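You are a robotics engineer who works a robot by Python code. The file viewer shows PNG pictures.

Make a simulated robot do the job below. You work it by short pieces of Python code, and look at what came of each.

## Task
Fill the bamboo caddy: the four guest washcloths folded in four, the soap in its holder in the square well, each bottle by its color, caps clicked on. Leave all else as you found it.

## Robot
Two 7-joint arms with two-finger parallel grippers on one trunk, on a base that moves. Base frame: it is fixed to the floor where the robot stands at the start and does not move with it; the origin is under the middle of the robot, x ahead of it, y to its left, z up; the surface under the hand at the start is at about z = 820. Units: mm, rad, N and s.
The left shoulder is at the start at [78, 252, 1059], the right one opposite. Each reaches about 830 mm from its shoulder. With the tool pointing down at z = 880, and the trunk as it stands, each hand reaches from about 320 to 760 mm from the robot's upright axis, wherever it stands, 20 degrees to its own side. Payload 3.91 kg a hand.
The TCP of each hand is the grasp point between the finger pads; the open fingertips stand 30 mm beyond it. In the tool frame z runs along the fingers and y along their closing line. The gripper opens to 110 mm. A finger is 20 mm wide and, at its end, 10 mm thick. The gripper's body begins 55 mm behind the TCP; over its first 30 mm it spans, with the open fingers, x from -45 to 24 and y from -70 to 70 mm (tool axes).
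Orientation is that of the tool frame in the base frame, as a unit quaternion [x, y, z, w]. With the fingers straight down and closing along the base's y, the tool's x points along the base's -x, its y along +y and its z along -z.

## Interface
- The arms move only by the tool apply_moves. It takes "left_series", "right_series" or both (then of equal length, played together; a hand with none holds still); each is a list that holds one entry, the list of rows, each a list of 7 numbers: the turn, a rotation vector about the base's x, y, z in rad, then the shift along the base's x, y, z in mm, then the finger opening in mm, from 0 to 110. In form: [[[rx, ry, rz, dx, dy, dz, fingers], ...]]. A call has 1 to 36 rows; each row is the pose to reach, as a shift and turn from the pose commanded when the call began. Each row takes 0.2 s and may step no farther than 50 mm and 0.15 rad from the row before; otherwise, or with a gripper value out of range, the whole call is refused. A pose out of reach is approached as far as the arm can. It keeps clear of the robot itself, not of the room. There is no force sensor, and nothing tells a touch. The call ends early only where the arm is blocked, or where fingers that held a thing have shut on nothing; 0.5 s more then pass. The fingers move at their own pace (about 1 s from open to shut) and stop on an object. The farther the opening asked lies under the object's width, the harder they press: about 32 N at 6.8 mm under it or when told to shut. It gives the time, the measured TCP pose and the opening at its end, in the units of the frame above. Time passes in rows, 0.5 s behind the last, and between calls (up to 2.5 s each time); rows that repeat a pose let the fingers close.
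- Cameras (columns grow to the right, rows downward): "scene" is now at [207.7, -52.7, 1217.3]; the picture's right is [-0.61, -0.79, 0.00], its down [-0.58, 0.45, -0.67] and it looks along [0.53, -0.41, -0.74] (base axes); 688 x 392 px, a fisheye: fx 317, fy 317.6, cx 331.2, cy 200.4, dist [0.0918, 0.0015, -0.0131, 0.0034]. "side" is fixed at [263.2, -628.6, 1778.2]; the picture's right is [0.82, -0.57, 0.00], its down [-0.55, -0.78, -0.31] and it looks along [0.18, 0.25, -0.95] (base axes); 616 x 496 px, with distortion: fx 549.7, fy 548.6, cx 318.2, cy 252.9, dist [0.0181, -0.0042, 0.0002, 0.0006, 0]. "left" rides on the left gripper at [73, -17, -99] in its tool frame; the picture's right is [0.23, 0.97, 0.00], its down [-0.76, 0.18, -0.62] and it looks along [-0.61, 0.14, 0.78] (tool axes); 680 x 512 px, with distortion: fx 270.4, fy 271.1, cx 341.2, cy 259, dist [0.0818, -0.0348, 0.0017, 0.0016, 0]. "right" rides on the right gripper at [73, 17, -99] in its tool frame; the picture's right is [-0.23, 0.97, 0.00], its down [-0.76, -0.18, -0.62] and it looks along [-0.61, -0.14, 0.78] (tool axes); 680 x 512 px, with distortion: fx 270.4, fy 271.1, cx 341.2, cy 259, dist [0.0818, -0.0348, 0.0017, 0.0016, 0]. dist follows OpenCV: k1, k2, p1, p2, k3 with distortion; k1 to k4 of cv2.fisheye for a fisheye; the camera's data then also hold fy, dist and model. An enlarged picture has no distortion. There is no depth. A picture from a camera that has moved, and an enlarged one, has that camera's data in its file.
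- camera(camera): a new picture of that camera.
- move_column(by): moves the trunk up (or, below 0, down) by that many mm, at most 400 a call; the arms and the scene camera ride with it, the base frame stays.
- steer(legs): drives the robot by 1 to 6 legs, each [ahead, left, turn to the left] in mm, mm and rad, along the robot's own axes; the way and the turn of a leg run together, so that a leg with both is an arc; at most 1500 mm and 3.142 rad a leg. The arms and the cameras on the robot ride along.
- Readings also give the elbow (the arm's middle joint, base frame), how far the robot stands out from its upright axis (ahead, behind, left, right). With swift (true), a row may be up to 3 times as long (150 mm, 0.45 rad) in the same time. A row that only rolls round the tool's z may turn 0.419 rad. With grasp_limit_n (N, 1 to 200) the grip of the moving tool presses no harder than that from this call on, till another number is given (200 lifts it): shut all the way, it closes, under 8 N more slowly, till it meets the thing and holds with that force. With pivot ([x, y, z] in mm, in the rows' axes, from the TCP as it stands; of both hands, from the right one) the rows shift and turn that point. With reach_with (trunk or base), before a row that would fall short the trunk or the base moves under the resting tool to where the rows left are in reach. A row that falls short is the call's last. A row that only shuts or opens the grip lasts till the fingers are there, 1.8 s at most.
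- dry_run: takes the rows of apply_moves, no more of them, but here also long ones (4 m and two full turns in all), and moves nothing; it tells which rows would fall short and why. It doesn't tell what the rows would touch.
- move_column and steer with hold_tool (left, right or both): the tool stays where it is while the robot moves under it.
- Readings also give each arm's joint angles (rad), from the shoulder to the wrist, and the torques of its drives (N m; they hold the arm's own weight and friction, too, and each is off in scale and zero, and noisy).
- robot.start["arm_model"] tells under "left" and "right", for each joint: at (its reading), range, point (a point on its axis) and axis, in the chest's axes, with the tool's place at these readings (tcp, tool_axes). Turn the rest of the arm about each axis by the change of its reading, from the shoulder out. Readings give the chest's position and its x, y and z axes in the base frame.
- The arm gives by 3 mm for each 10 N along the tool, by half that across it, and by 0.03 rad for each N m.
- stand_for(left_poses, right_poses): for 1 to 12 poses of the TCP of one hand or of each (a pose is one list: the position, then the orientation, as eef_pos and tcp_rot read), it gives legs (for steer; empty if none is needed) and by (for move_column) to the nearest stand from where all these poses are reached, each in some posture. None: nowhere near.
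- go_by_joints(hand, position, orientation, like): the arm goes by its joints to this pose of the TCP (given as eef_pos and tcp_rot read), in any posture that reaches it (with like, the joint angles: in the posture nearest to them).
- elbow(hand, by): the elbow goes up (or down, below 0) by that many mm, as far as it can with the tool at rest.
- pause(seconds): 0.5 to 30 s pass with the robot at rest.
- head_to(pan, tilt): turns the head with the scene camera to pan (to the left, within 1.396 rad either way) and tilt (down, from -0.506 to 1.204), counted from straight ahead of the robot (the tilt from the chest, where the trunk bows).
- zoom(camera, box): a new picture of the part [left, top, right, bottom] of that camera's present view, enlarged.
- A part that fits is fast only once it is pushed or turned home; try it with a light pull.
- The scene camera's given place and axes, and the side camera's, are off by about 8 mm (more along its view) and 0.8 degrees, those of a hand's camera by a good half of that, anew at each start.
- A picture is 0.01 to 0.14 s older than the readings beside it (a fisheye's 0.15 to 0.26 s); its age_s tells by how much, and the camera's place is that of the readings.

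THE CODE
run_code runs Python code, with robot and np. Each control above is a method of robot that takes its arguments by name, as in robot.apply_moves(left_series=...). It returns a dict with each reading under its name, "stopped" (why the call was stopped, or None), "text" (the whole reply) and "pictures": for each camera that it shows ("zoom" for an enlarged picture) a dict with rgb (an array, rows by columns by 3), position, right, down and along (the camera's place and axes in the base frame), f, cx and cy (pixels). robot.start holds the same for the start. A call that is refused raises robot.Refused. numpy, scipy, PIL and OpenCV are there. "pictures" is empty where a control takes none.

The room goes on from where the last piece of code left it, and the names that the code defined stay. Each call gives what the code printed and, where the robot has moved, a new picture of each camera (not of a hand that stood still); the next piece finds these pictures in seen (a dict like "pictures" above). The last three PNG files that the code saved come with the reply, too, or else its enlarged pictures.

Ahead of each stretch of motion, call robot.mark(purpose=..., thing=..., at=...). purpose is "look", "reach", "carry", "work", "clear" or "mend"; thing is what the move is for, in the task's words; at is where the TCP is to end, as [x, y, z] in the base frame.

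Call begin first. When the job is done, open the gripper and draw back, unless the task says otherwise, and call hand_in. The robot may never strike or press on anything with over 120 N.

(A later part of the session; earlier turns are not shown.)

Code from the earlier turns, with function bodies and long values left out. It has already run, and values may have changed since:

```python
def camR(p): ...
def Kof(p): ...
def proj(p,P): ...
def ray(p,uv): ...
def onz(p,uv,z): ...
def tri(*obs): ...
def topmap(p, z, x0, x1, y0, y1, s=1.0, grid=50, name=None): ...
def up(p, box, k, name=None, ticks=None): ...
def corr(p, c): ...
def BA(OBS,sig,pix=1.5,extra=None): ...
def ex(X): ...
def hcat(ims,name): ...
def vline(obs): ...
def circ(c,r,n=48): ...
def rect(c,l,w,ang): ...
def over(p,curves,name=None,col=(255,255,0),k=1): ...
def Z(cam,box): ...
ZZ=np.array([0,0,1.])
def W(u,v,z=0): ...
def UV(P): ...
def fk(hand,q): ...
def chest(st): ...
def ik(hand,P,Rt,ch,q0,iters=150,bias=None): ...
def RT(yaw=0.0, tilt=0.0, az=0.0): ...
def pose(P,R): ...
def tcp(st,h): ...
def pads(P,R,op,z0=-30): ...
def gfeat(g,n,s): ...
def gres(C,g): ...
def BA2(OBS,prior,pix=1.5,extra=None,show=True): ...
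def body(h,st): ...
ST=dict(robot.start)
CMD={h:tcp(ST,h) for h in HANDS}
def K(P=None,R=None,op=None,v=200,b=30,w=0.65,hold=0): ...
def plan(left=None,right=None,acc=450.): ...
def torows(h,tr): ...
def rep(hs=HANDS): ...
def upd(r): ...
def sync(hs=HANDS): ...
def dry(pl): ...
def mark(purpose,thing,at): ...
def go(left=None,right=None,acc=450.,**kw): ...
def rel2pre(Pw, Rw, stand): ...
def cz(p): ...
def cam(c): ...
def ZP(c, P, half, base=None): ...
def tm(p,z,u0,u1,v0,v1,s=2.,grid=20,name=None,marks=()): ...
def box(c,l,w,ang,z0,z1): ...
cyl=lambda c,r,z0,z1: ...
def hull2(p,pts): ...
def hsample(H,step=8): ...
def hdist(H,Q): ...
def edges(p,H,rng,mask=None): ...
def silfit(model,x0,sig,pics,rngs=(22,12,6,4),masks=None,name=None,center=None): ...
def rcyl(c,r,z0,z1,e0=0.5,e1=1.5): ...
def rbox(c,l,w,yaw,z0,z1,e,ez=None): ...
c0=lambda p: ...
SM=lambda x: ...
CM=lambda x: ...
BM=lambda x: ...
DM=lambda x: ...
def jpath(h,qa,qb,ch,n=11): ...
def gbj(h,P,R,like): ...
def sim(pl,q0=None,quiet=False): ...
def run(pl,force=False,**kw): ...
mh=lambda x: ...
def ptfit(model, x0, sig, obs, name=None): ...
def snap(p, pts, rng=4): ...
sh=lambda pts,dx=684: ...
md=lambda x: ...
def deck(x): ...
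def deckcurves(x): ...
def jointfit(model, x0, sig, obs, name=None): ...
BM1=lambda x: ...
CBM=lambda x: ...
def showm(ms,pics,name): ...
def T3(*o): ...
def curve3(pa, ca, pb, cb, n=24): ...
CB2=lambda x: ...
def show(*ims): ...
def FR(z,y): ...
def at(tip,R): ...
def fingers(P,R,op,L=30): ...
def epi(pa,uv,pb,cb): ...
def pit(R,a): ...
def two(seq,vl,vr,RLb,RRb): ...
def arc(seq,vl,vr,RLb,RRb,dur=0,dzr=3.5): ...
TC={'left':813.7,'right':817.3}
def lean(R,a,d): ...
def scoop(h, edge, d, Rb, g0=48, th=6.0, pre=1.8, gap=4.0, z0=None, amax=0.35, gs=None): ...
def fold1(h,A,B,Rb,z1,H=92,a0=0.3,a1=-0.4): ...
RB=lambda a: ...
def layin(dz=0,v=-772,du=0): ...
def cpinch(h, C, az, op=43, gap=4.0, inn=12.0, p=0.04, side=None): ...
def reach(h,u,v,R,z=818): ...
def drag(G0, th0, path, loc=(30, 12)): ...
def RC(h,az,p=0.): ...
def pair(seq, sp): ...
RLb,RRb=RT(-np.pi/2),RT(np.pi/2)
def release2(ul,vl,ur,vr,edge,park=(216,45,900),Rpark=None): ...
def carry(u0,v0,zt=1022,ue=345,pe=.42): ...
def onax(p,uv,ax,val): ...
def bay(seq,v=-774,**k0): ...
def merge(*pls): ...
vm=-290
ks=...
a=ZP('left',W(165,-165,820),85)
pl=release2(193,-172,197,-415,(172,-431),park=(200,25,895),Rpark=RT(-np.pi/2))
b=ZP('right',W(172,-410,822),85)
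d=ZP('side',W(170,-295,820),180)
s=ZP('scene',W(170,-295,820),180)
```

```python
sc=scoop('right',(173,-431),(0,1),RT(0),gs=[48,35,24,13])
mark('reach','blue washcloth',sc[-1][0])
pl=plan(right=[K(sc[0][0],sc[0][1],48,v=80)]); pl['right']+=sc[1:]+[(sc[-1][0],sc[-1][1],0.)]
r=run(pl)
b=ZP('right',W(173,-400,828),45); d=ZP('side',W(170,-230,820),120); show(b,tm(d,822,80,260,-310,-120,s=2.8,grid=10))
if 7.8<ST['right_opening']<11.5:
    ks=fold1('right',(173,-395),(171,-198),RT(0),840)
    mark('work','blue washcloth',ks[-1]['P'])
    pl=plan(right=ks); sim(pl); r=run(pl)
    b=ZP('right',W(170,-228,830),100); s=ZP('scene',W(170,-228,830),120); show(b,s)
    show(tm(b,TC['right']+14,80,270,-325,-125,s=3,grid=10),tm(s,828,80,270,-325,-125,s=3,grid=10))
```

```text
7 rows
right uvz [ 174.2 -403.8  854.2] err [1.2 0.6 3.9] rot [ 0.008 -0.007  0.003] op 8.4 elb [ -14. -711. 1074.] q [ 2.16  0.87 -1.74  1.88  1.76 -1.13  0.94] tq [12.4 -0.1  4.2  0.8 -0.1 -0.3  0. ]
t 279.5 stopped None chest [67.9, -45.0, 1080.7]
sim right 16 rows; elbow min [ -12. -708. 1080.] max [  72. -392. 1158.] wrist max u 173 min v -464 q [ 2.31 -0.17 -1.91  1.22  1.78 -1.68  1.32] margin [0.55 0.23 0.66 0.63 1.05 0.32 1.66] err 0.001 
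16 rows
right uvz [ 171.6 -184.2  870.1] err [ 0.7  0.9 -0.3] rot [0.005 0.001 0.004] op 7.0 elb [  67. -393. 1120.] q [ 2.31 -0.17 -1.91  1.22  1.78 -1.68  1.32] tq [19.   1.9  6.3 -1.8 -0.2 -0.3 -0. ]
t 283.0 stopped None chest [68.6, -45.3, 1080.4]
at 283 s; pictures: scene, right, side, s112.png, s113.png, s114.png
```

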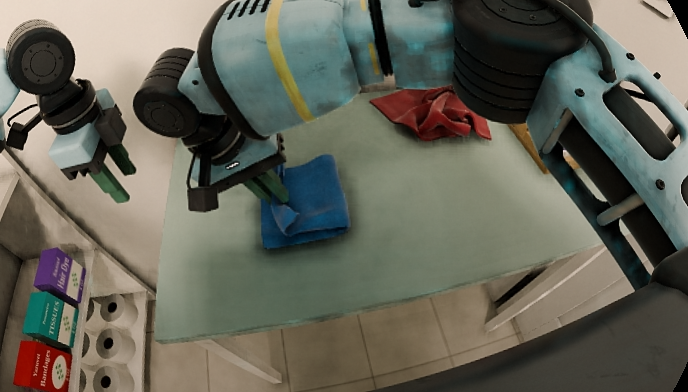

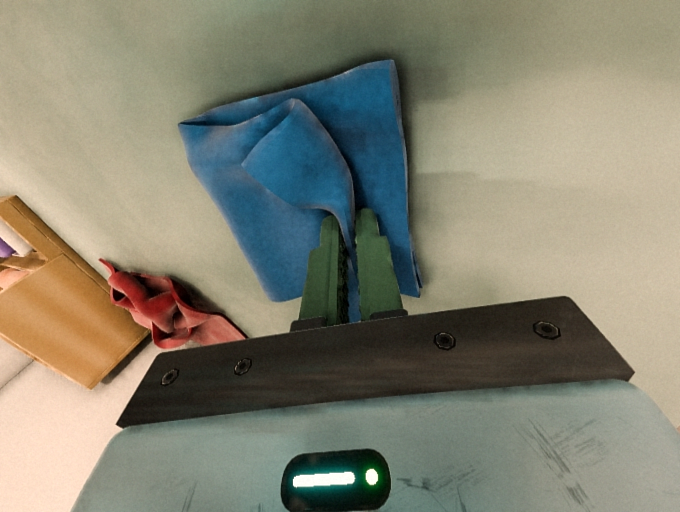

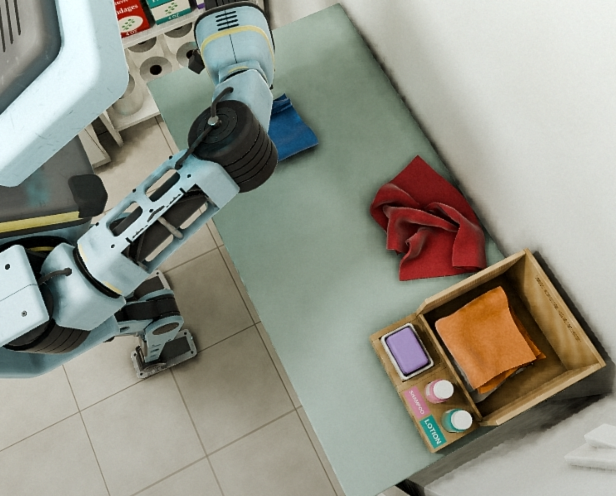

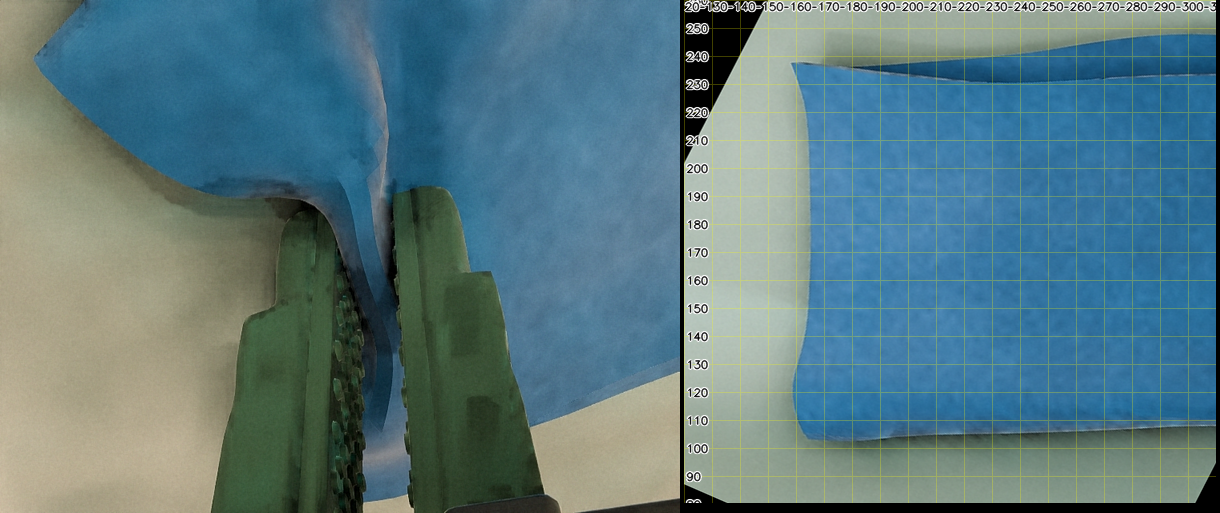

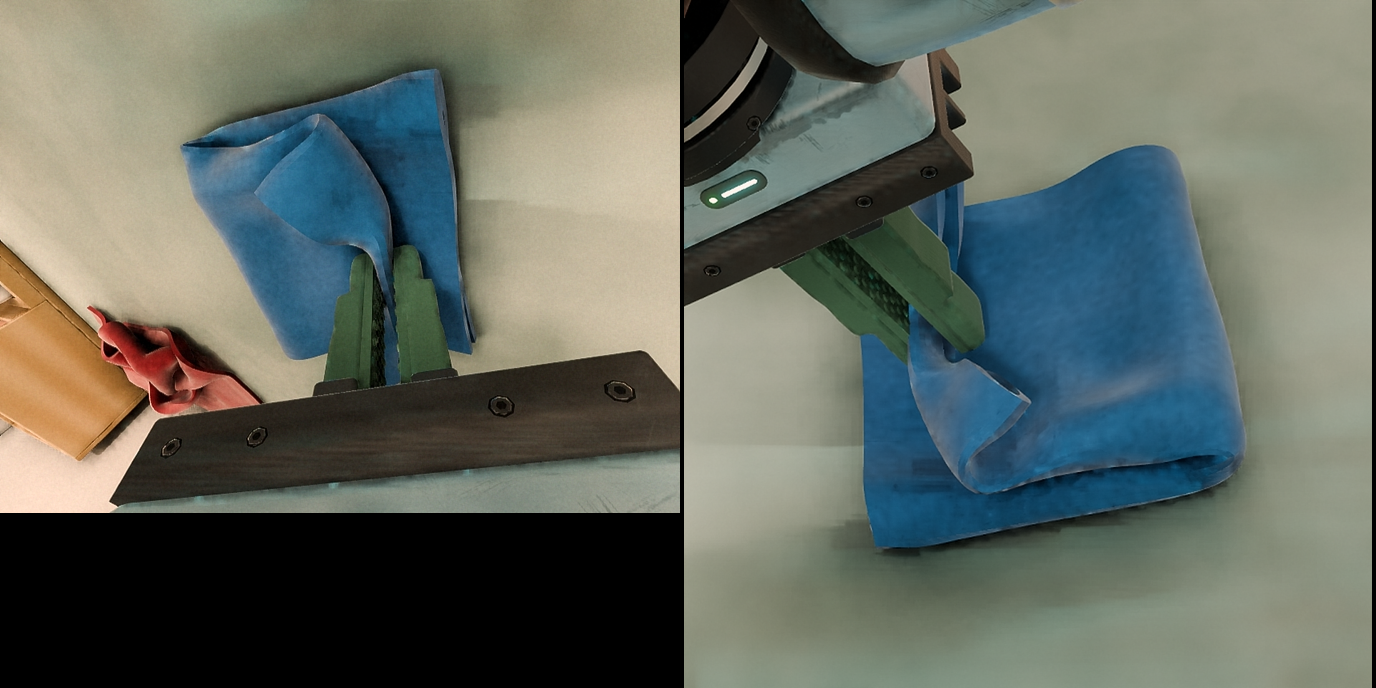

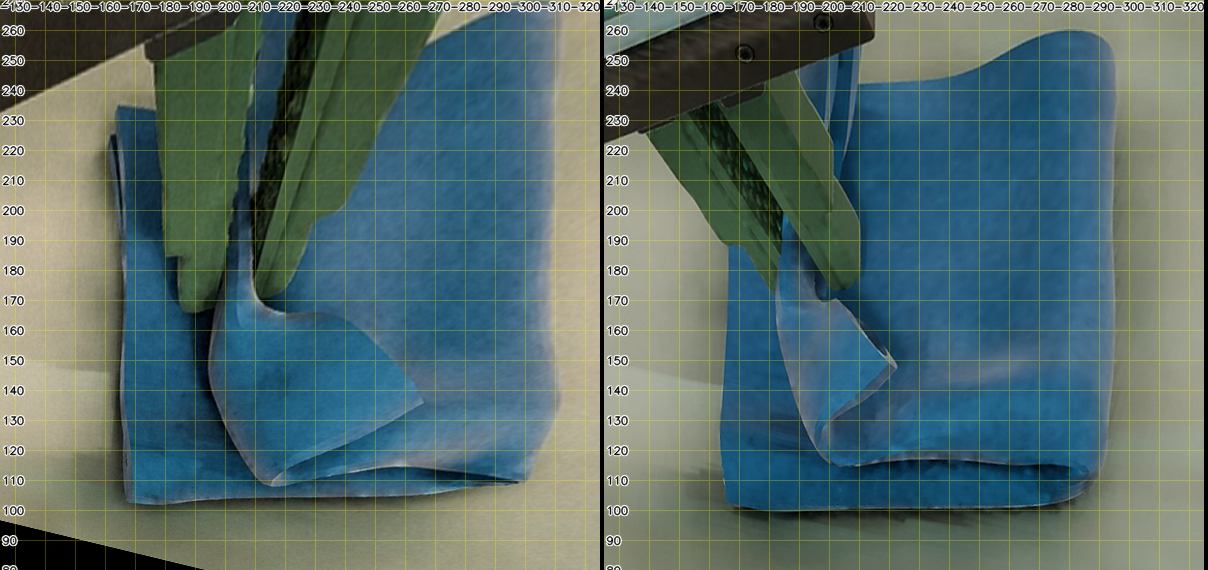

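```python
def release1(u,v,edge):
    Rq=CMD['right'][1]; sc=scoop('right',edge,(0,1),RT(0),g0=56,th=13,pre=1,amax=.45,gs=[56,43,31,22]); Rm=lean(RT(0),-0.3,(0,1))
    return plan(right=[K(at((u,v+1,845),Rq),Rq,30,v=25,b=3),K(at((u,v+10,900),Rm),Rm,40,v=130,b=25),K(sc[0][0]+ZZ*55,sc[0][1],56,w=.72)])
pl=release1(171,-198,(172,-297))
mark('clear','blue washcloth',pl['right'][-1][0])
sim(pl); r=run(pl)
b=ZP('right',W(170,-228,830),100); s=ZP('scene',W(170,-228,830),120); show(b,s)
show(tm(b,TC['right']+14,80,270,-325,-125,s=3,grid=10),tm(s,828,80,270,-325,-125,s=3,grid=10))
```

```text
sim right 9 rows; elbow min [  52. -608. 1116.] max [  72. -392. 1151.] wrist max u 171 min v -323 q [ 2.29  0.49 -1.7   1.77  1.77 -1.26  1.25] margin [0.57 0.23 0.66 0.74 1.03 0.32 1.66] err 0.001 
9 rows
right uvz [ 172.3 -279.5  909.8] err [ 0.3  0.4 -0.1] rot [ 0.006 -0.003  0.007] op 55.4 elb [  52. -609. 1116.] q [ 2.29  0.49 -1.7   1.77  1.78 -1.26  1.24] tq [18.5  0.2  8.2 -0.5  0.   0.2  0.1]
t 285.2 stopped None chest [68.5, -45.5, 1080.4]
at 285 s; pictures: scene, right, side, s115.png, s116.png
```

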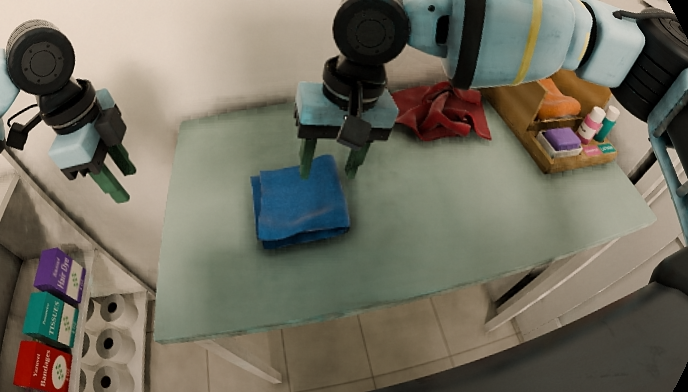

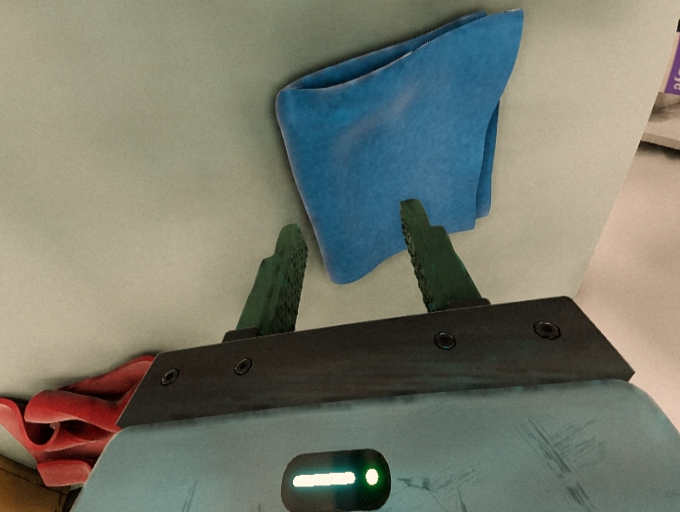

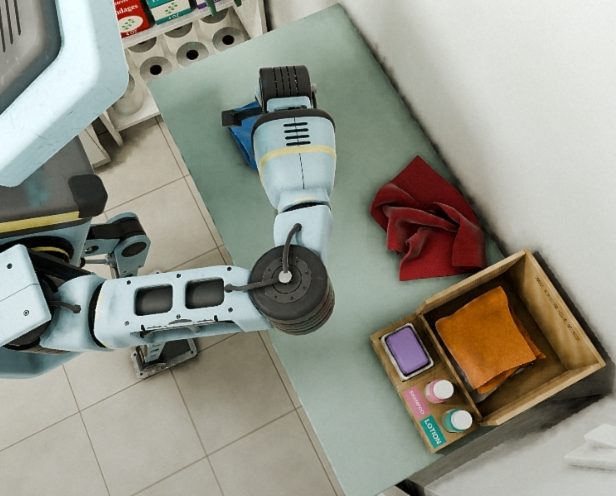

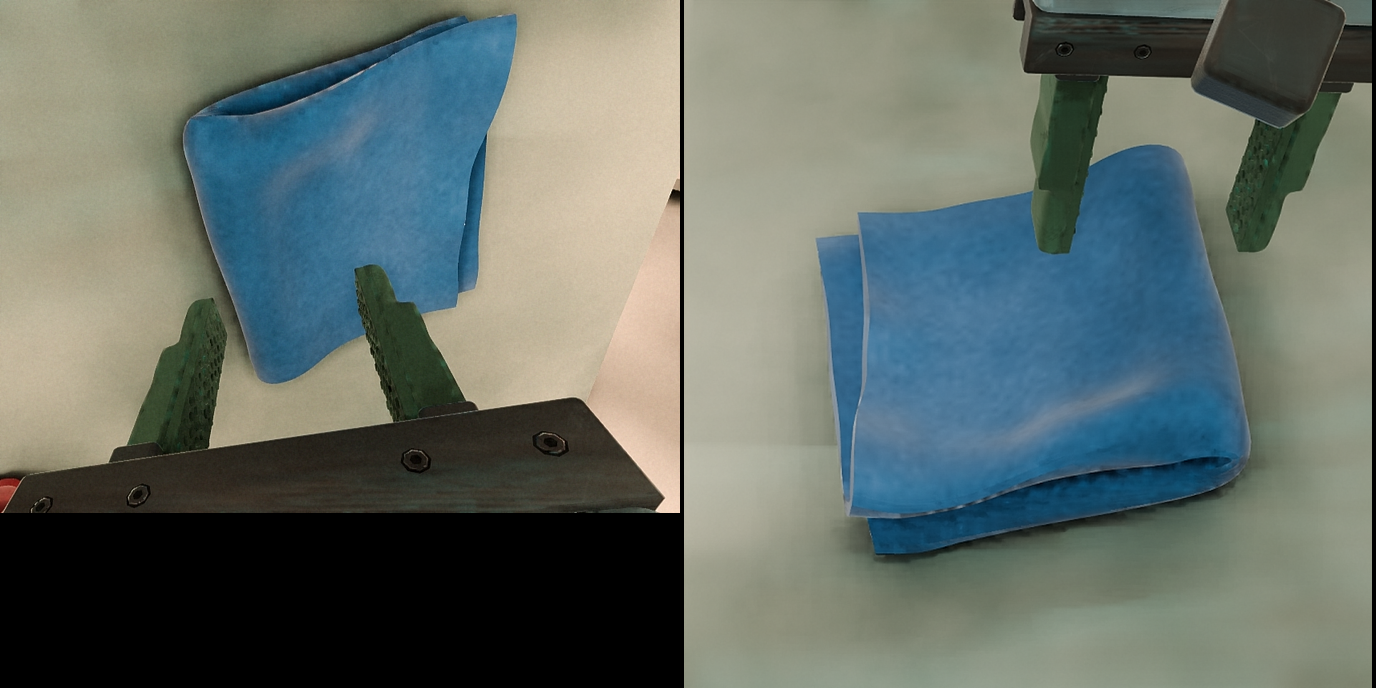

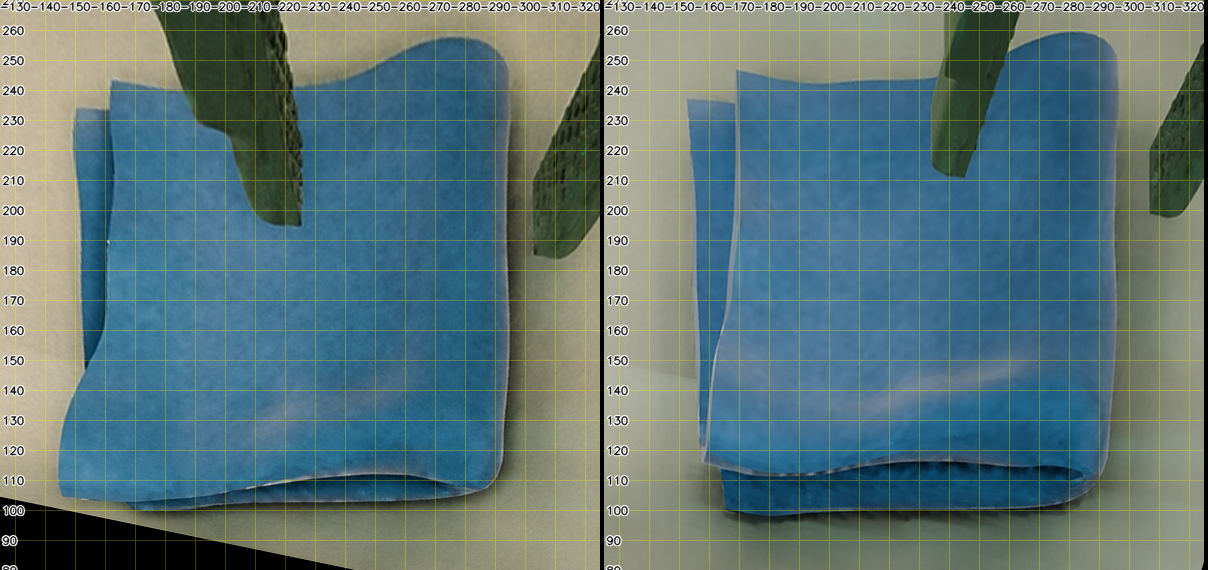

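```python
sc=scoop('right',(174,-296),(0,1),RT(0),g0=56,th=13,pre=1,amax=.45,gs=[56,43,31,22])
mark('reach','blue washcloth',sc[-1][0])
pl=plan(right=[K(sc[0][0],sc[0][1],56,v=100)]); pl['right']+=sc[1:]+[(sc[-1][0],sc[-1][1],0.)]
r=run(pl)
b=ZP('right',W(174,-250,835),80); s=ZP('scene',W(174,-240,835),110); show(b,s)
if 12.5<ST['right_opening']<18:
    pl=carry(174,-254,zt=1026)
    mark('carry','blue washcloth',at((303,-774,897),RB(.15)))
    sim(pl); r=run(pl)
    b=ZP('right',W(345,-770,900),130); s=ZP('scene',W(345,-770,930),130); show(b,s)
```

```text
8 rows
right uvz [ 174.2 -267.5  856.8] err [0.2 0.8 2.6] rot [ 0.011 -0.001  0.003] op 13.5 elb [  45. -629. 1066.] q [ 2.12  0.56 -1.7   1.79  1.71 -1.02  1.17] tq [15.5  0.4  6.3  0.2 -0.   0.1 -0. ]
t 287.6 stopped None chest [67.9, -45.3, 1081.3]
sim right 21 rows; elbow min [ -40. -722. 1074.] max [  50. -612. 1190.] wrist max u 276 min v -773 q [ 2.52  0.91 -1.79  0.84  1.72 -1.39  1.5 ] margin [0.33 0.91 0.76 0.45 0.93 0.28 1.46] err 0.001 
21 rows
right uvz [ 332.3 -772.9 1055.2] err [ 0.8  1.1 -0.9] rot [-0.001 -0.004  0.009] op 12.2 elb [ -41. -722. 1153.] q [ 2.53  0.91 -1.79  0.85  1.72 -1.39  1.49] tq [17.8 -4.8  6.2 -0.2  0.2  0.7  0.1]
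t 292.3 stopped None chest [68.8, -45.4, 1080.5]
at 293 s; pictures: scene, right, side, s117.png, s118.png
```

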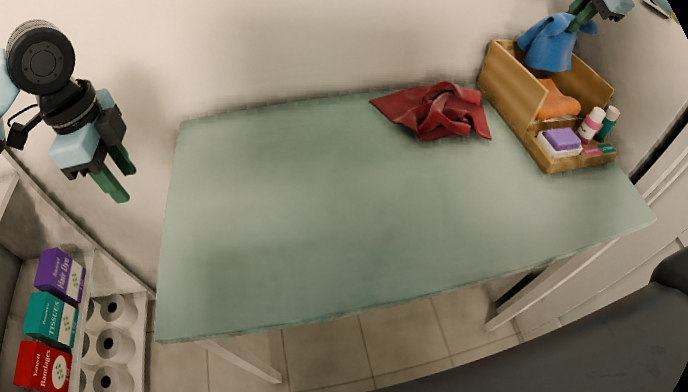

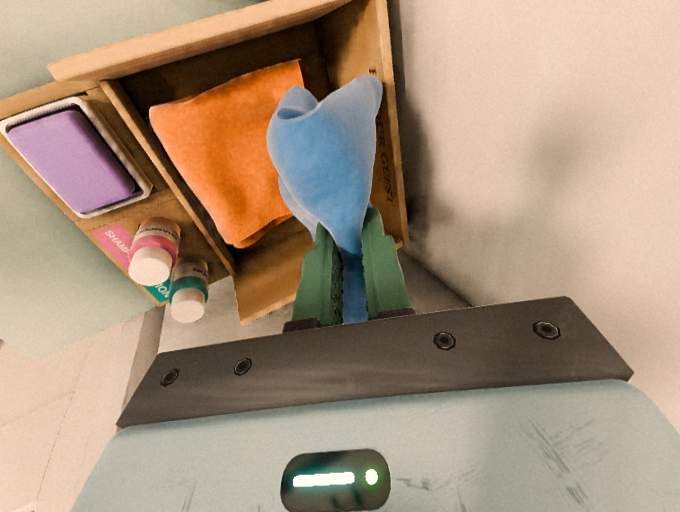

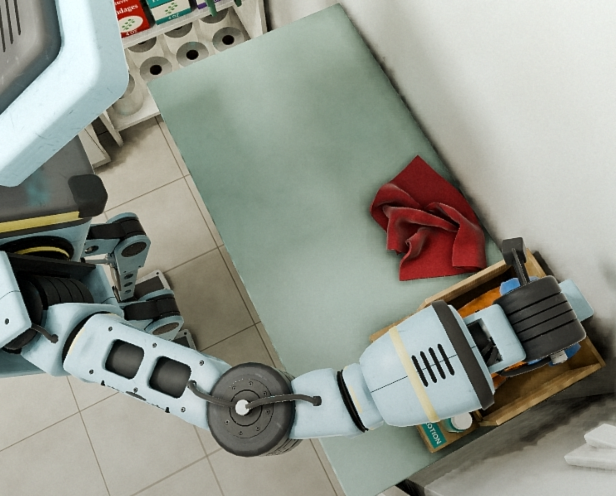

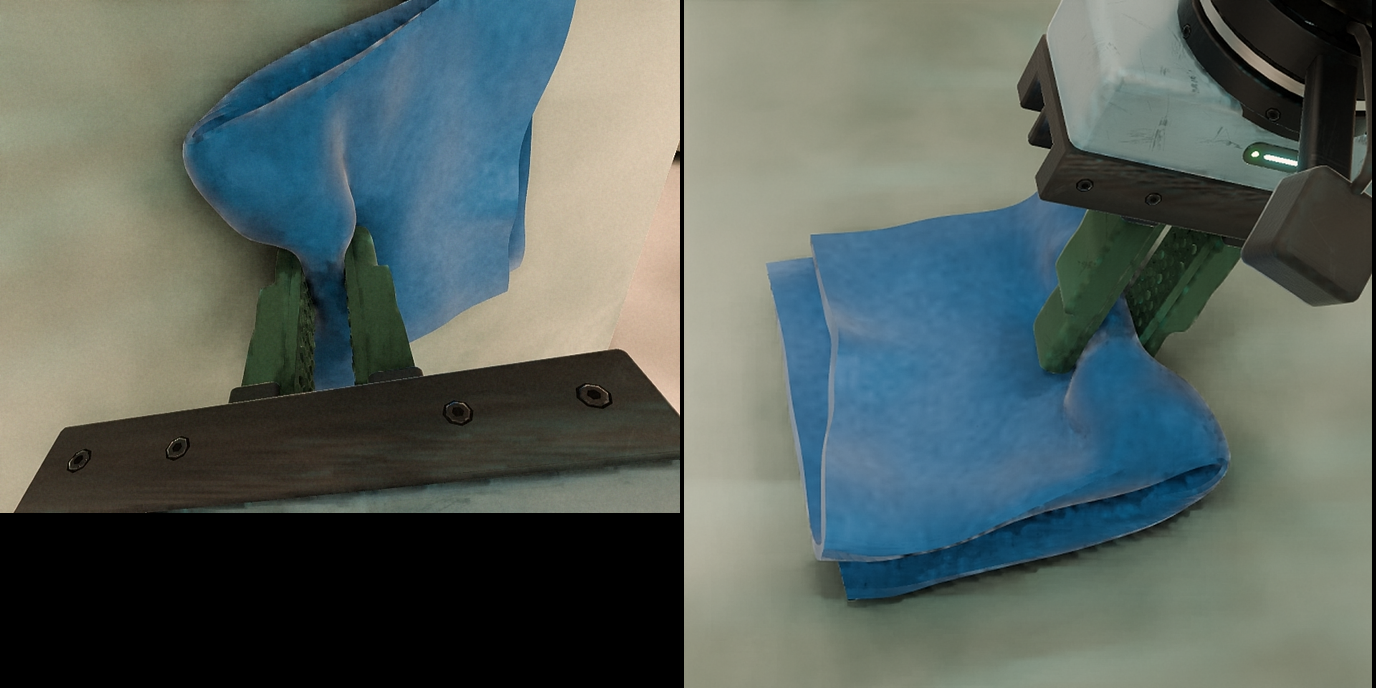

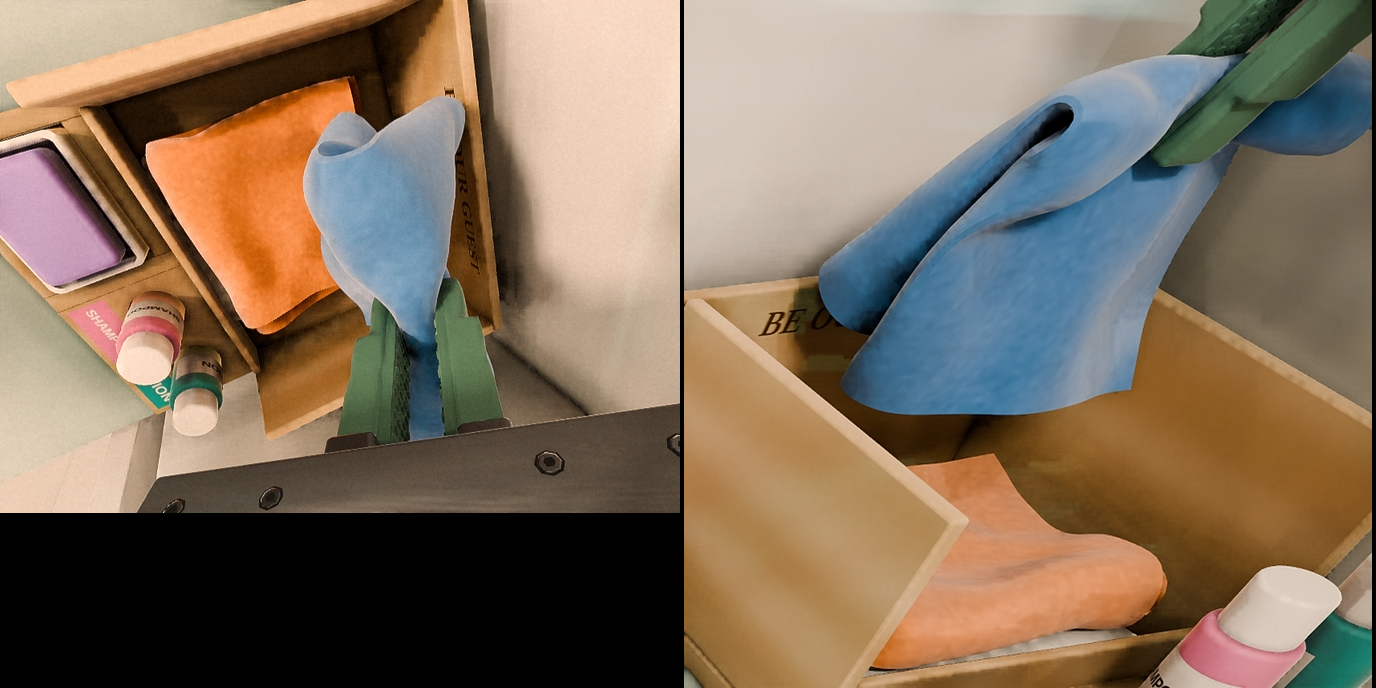

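```python
print('lower L',T3((s,(160,385)),(b,(342,115))))
print('upper L',T3((s,(138,268)),(b,(458,100))))
for v in (-825,-835,-845): print('lowR',onax(s,(448,388),1,v))
for v in (-770,-780): print('lowM',onax(s,(310,413),1,v))
print('orange BR',onax(s,(310,455),1,-834),'back mid',onax(s,(225,467),0,375))
d=ZP('side',W(345,-740,880),90); show(d)
```

```text
lower L (array([ 359.8, -714. ,  927.2]), [1.9, 1.9])
upper L (array([ 412. , -721.3,  952.8]), [2.9, 2.9])
lowR [ 324.  -825.   931.2]
lowR [ 331.2 -835.   926.4]
lowR [ 338.5 -845.   921.6]
lowM [ 330.3 -770.   923.1]
lowM [ 338.4 -780.   917.7]
orange BR [ 368.5 -834.   875. ] back mid [ 375.  -796.7  869.7]
at 293 s; pictures: s119.png
```

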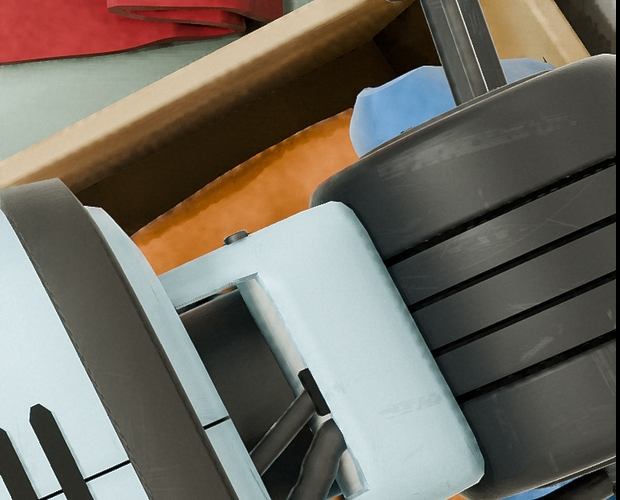

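```python
pl=plan(right=bay([(358,1002,.58,dict(v=110,b=20)),(392,987,.76,dict(b=10)),(397,980,.78,dict(v=50,b=4)),(386,974.5,.78,dict(v=60,b=6)),(361,969,.74,dict(v=70)),(338,957,.64,dict(v=70))]))
sim(pl); r=run(pl)
b=ZP('right',W(355,-770,905),100); s=ZP('scene',W(345,-770,910),100); show(b,s)
```

```text
sim right 10 rows; elbow min [-103. -774. 1109.] max [ -48. -730. 1148.] wrist max u 249 min v -774 q [ 2.43  1.18 -1.8   1.28  1.6  -1.01  1.68] margin [0.45 1.35 0.76 0.88 1.16 0.68 1.32] err 0.001 
10 rows
right uvz [ 318.4 -773.5  983.1] err [ 0.1  0.5 -0.4] rot [-0.    -0.01   0.006] op 12.2 elb [-104. -774. 1107.] q [ 2.41  1.18 -1.78  1.29  1.59 -1.    1.68] tq [15.3 -4.   8.3 -0.6  0.   0.5  0. ]
t 295.9 stopped None chest [68.5, -45.5, 1080.9]
at 296 s; pictures: scene, right, side, s120.png
```

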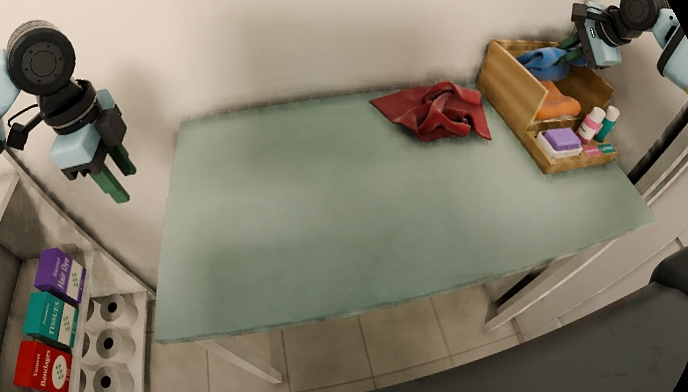

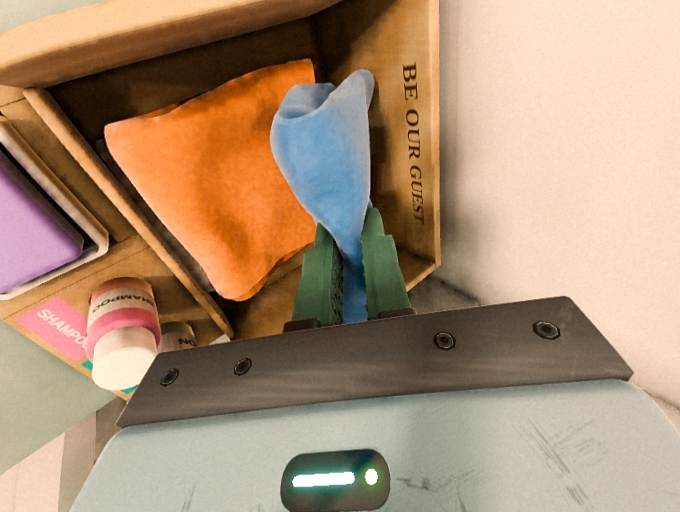

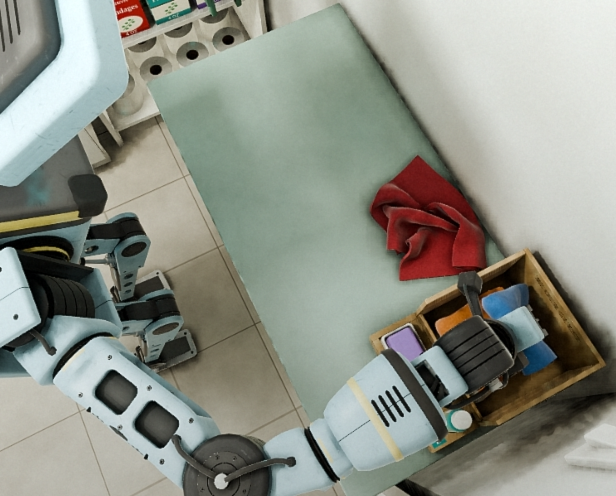

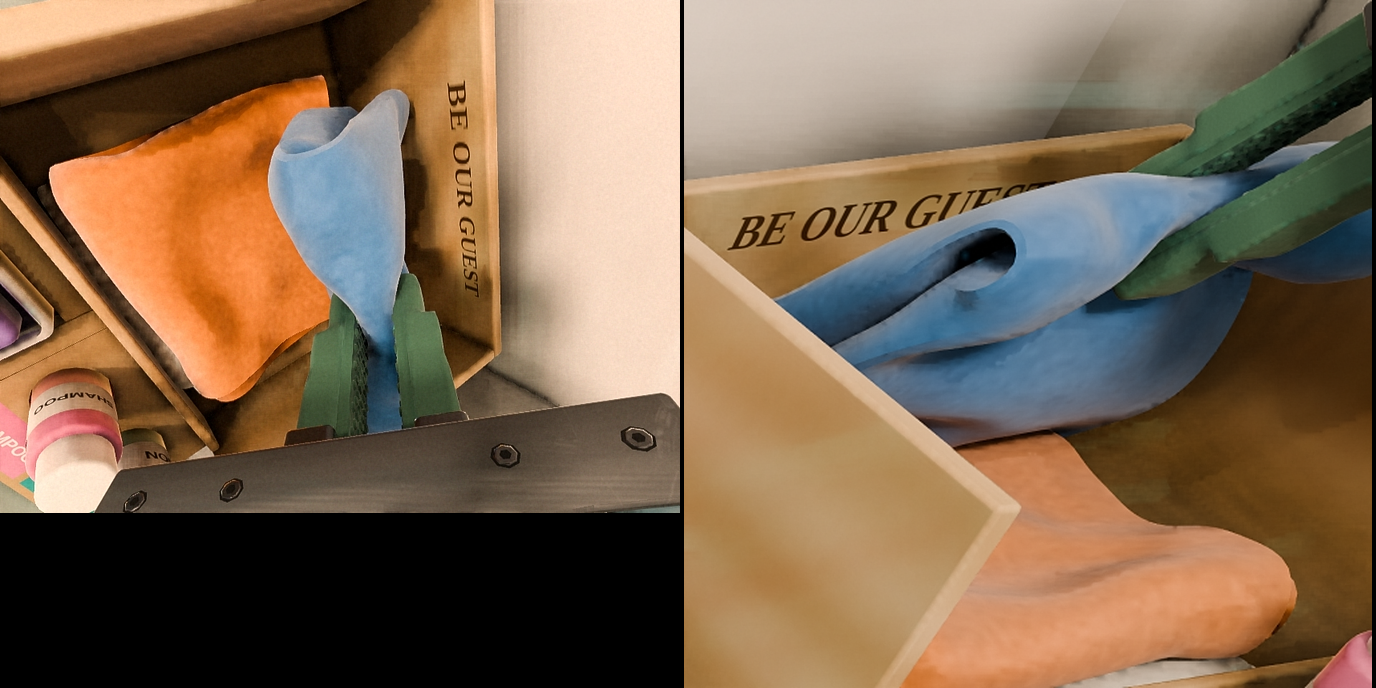

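```python
ks=[K(at((u,v,z),RB(a)),RB(a),v=vv,b=10) for u,v,z,a,vv in ((319,-771,936,.48,70),(306,-769,913,.28,70),(301,-768,897,.15,50))]
r=go(right=ks)
mark('clear','blue washcloth',at((290,-750,990),RB(.15)))
r=go(right=[K(at((300,-768,899),RB(.15)),RB(.15),42,v=6,b=2),K(at((295,-768,945),RB(.15)),RB(.15),v=100,b=20),K(at((292,-745,990),RB(.15)),RB(.15),v=160)])
b=ZP('right',W(335,-770,885),110); s=ZP('scene',W(335,-770,890),100); show(b,s)
```

```text
6 rows
right uvz [ 297. -767.  930.] err [0.9 1.  0.4] rot [-0.002 -0.009  0.007] op 11.9 elb [ -40. -732. 1113.] q [ 2.37  0.95 -1.87  0.95  1.74 -1.41  1.54] tq [17.8 -2.6  6.  -0.8 -0.1  0.1  0.1]
t 297.8 stopped None chest [68.5, -45.4, 1080.7]
8 rows
right uvz [ 287.3 -744.6 1022.7] err [0.3 0.4 0.1] rot [-0.003 -0.004  0.005] op 41.9 elb [ -45. -726. 1151.] q [ 2.54  0.93 -1.85  0.98  1.74 -1.59  1.6 ] tq [17.2 -5.5  6.5 -1.2  0.   0.1  0. ]
t 299.8 stopped None chest [68.6, -45.5, 1080.2]
at 300 s; pictures: scene, right, side, s121.png
```

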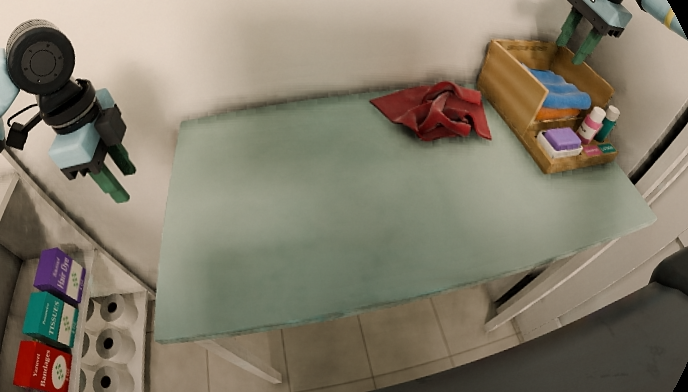

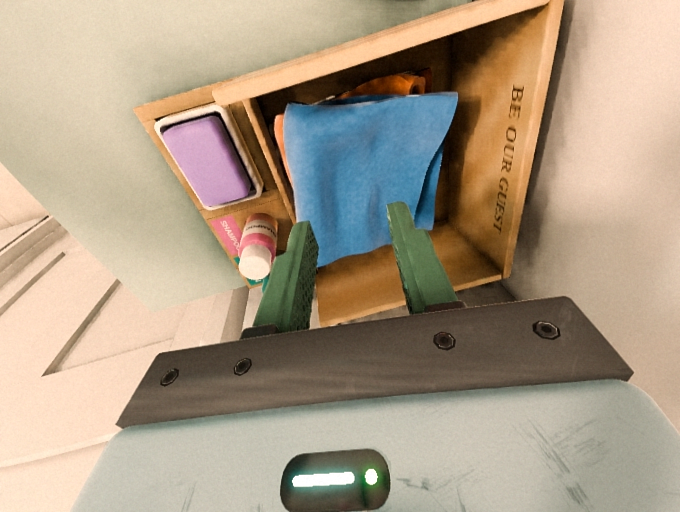

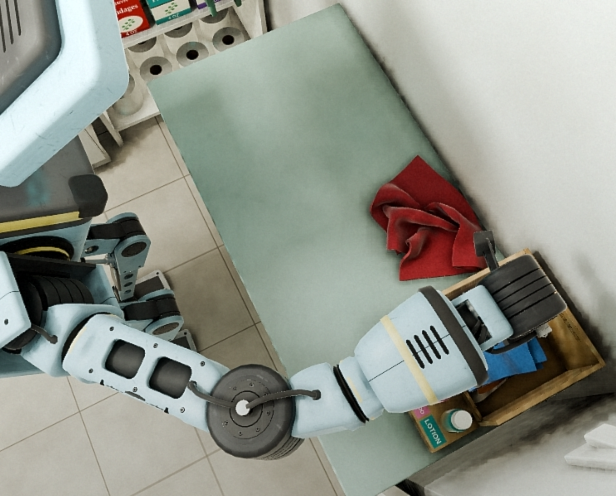

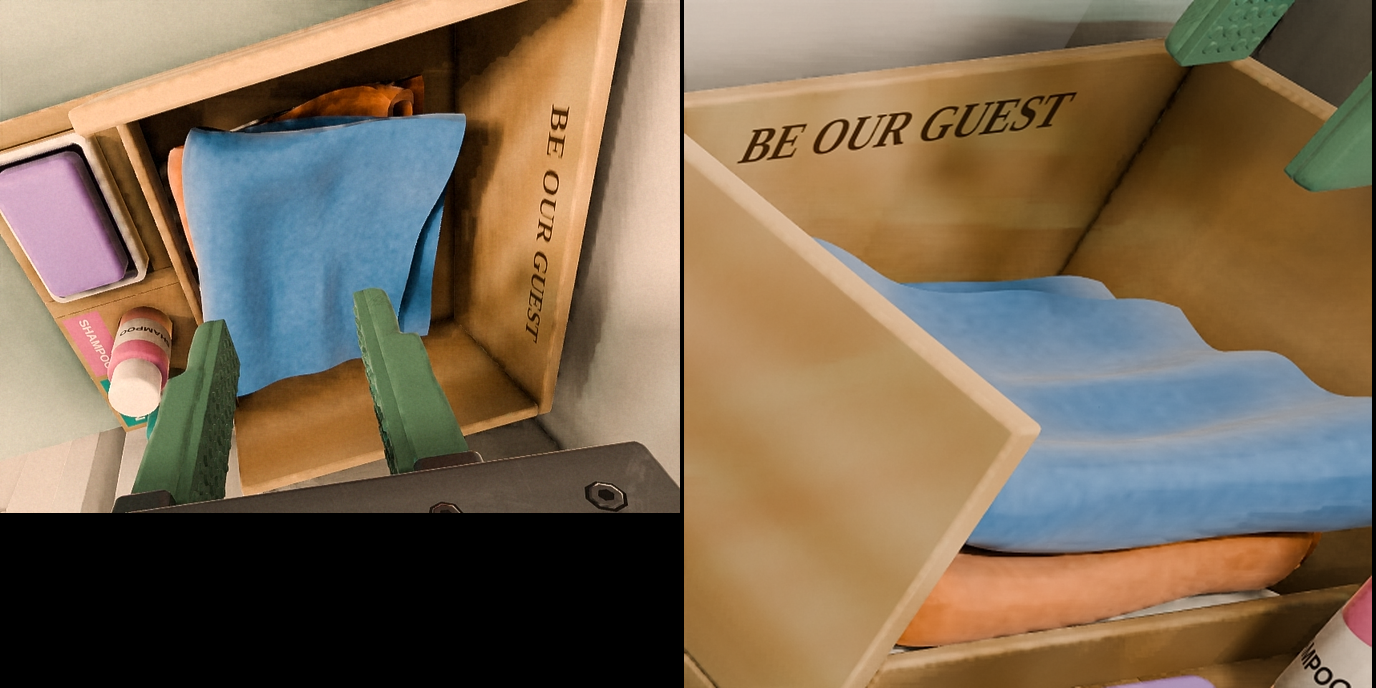

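```python
def r4(C,inn=15,p=0.09):
    az=-1.29; d=np.array([np.cos(az),np.sin(az)]); e=np.array([d[1],-d[0]])
    c=np.array(C,float)+d*17.5+e*inn
    return c,lean(lean(RT(az+np.pi/2),0.04,d),p,-e)
c,R=r4((407,-401)); print(c)
mark('reach','red washcloth',at((c[0],c[1],TC['right']+1.5),R))
R1=pit(RT(-0.75),0.15); R2=pit(RT(0.05),0.13)
pl=plan(right=[K(at((325,-610,988),R1),R1,43,b=60,w=.72),K(at((382,-450,915),R2),R2,b=50,w=.72),K(at((c[0],c[1],850),R),R,w=.72)])
sim(pl); r=run(pl)
p=ZP('right',W(c[0],c[1],818),45)
Pg=at((c[0],c[1],TC['right']+1.5),R)
show(over(p,fingers(Pg,R,43,L=8)),tm(p,819,350,450,-470,-370,s=5,grid=10))
a=ZP('side',W(325,-775,880),125); show(a,tm(a,890,220,450,-900,-650,s=2.2,grid=20))
```

```text
[ 397.437 -421.971]
sim right 16 rows; elbow min [ -43. -724. 1084.] max [  80. -508. 1157.] wrist max u 375 min v -740 q [ 2.19  0.18 -1.79  0.58  1.73 -1.43  0.11] margin [0.43 0.58 0.71 0.54 1.11 0.41 1.42] err 0.001 
16 rows
right uvz [ 394.3 -421.   883.1] err [0.1 0.5 0.3] rot [0.005 0.003 0.01 ] op 41.9 elb [  81. -506. 1082.] q [ 2.18  0.18 -1.76  0.56  1.71 -1.44  0.1 ] tq [24.6  0.5  3.7 -0.6 -0.1  0.2  0. ]
t 303.6 stopped None chest [68.5, -45.5, 1080.2]
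at 304 s; pictures: scene, right, side, s122.png, s123.png
```

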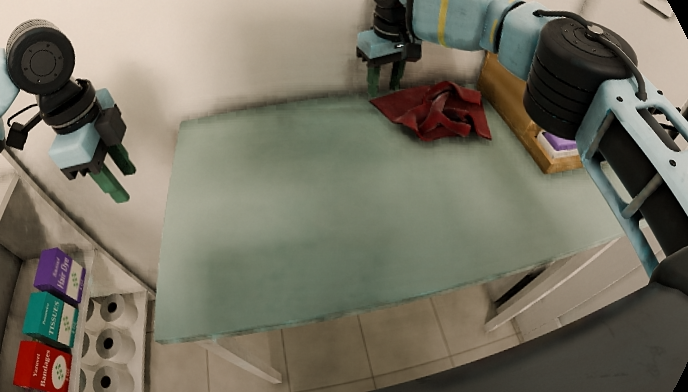

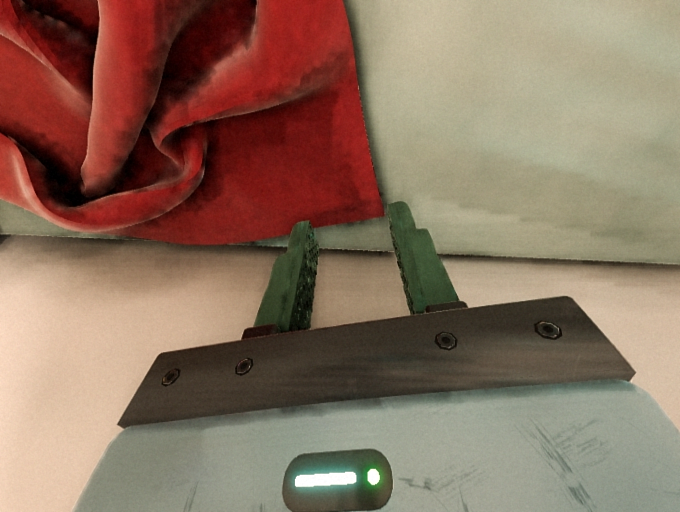

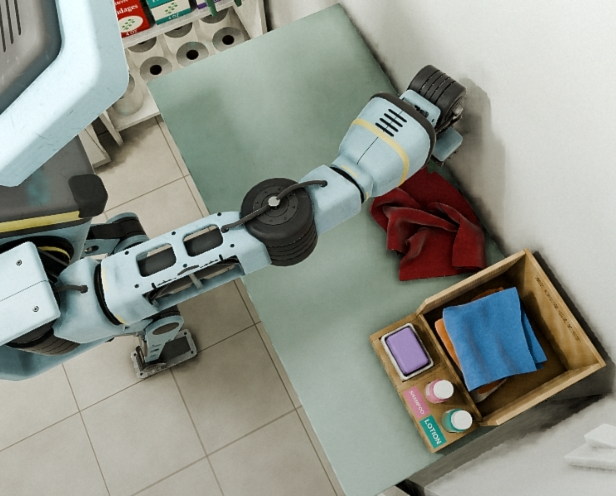

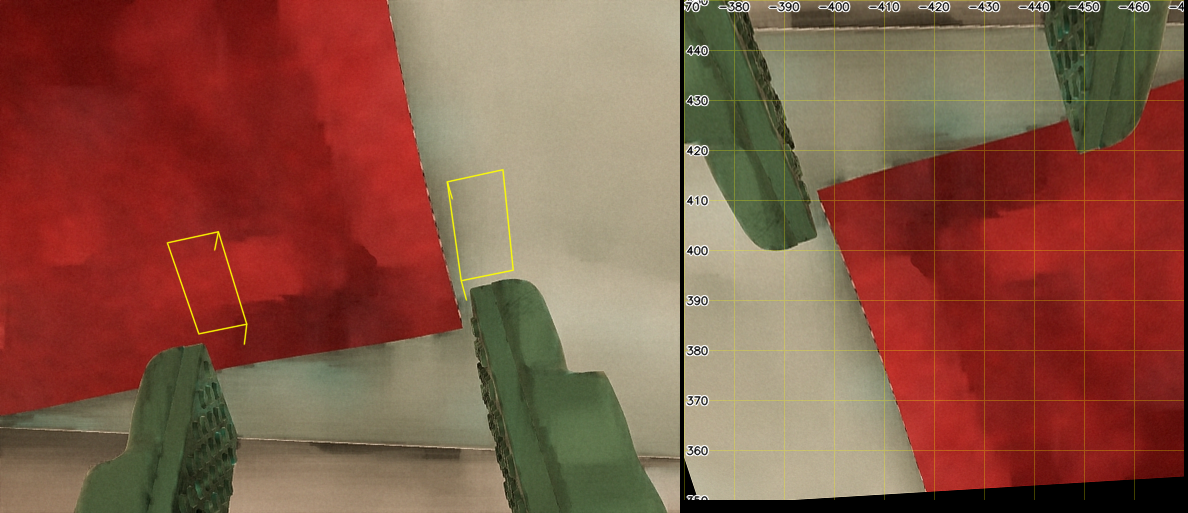

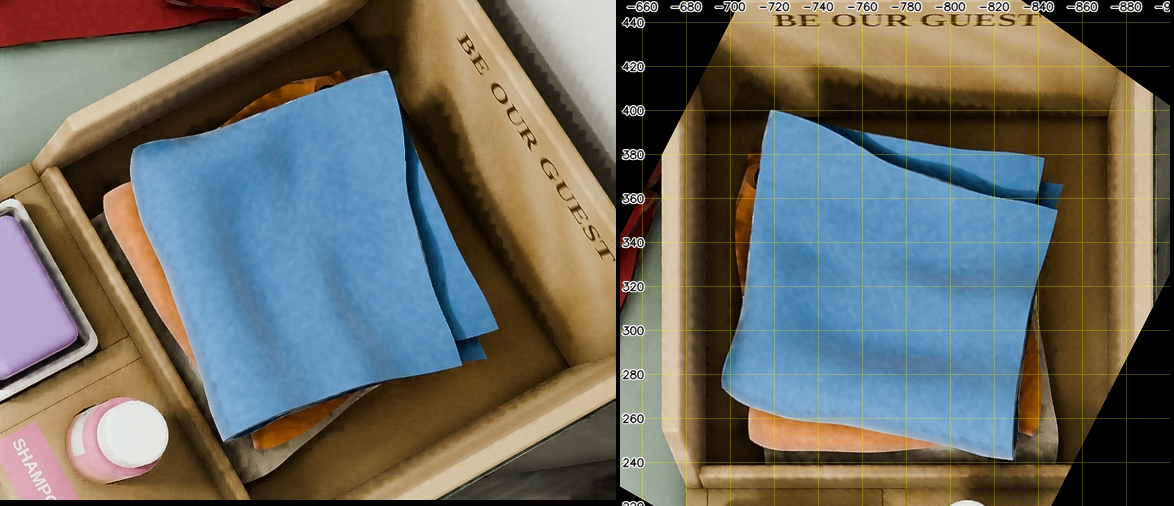

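```python
c,R=r4((411,-397.5),inn=18); Pg=at((c[0],c[1],TC['right']+1.5),R)
pl=plan(right=[K(Pg,R,43,v=90)]); pl['right'].append((Pg,R,0.))
r=run(pl)
if 2.5<ST['right_opening']<9:
    Ra=pit(RC('right',-1.2,0.1),0.15); Rb_=pit(RC('right',-1.0,0.15),0.08); P2=at((305,-270,935),Rb_)
    mark('work','red washcloth',P2)
    pl=plan(right=[K(at((380,-385,880),Ra),Ra,v=120,b=40),K(P2,Rb_,v=150)]); sim(pl); r=run(pl)
    robot.pause(seconds=0.5)
    a=ZP('side',W(310,-450,840),220); s=ZP('scene',W(310,-450,850),220); show(a,s)
    show(tm(s,818,130,460,-680,-220,s=1.5,grid=20),tm(a,818,130,460,-680,-220,s=1.5,grid=20))
```

```text
4 rows
right uvz [ 395.9 -417.7  854.7] err [0.6 1.1 3.1] rot [ 0.001 -0.003  0.006] op 5.4 elb [  82. -498. 1065.] q [ 2.13  0.16 -1.75  0.53  1.68 -1.4   0.09] tq [20.3  0.5  2.8 -0.1  0.1  0.   0. ]
t 305.6 stopped None chest [67.9, -45.3, 1080.1]
sim right 10 rows; elbow min [  72. -523. 1072.] max [  80. -479. 1149.] wrist max u 371 min v -408 q [ 2.38  0.09 -1.75  1.09  1.66 -1.57  0.41] margin [0.58 0.5  0.78 0.58 1.2  0.44 2.6 ] err 0.0 
10 rows
right uvz [ 300.1 -264.9  967.9] err [0.4 1.  0.6] rot [0.008 0.01  0.008] op 4.3 elb [  72. -478. 1152.] q [ 2.39  0.09 -1.77  1.08  1.69 -1.56  0.39] tq [21.7  1.3  6.4 -2.  -0.1  0.  -0. ]
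t 308.0 stopped None chest [68.4, -45.4, 1081.7]
at 309 s; pictures: scene, right, side, s124.png, s125.png
```

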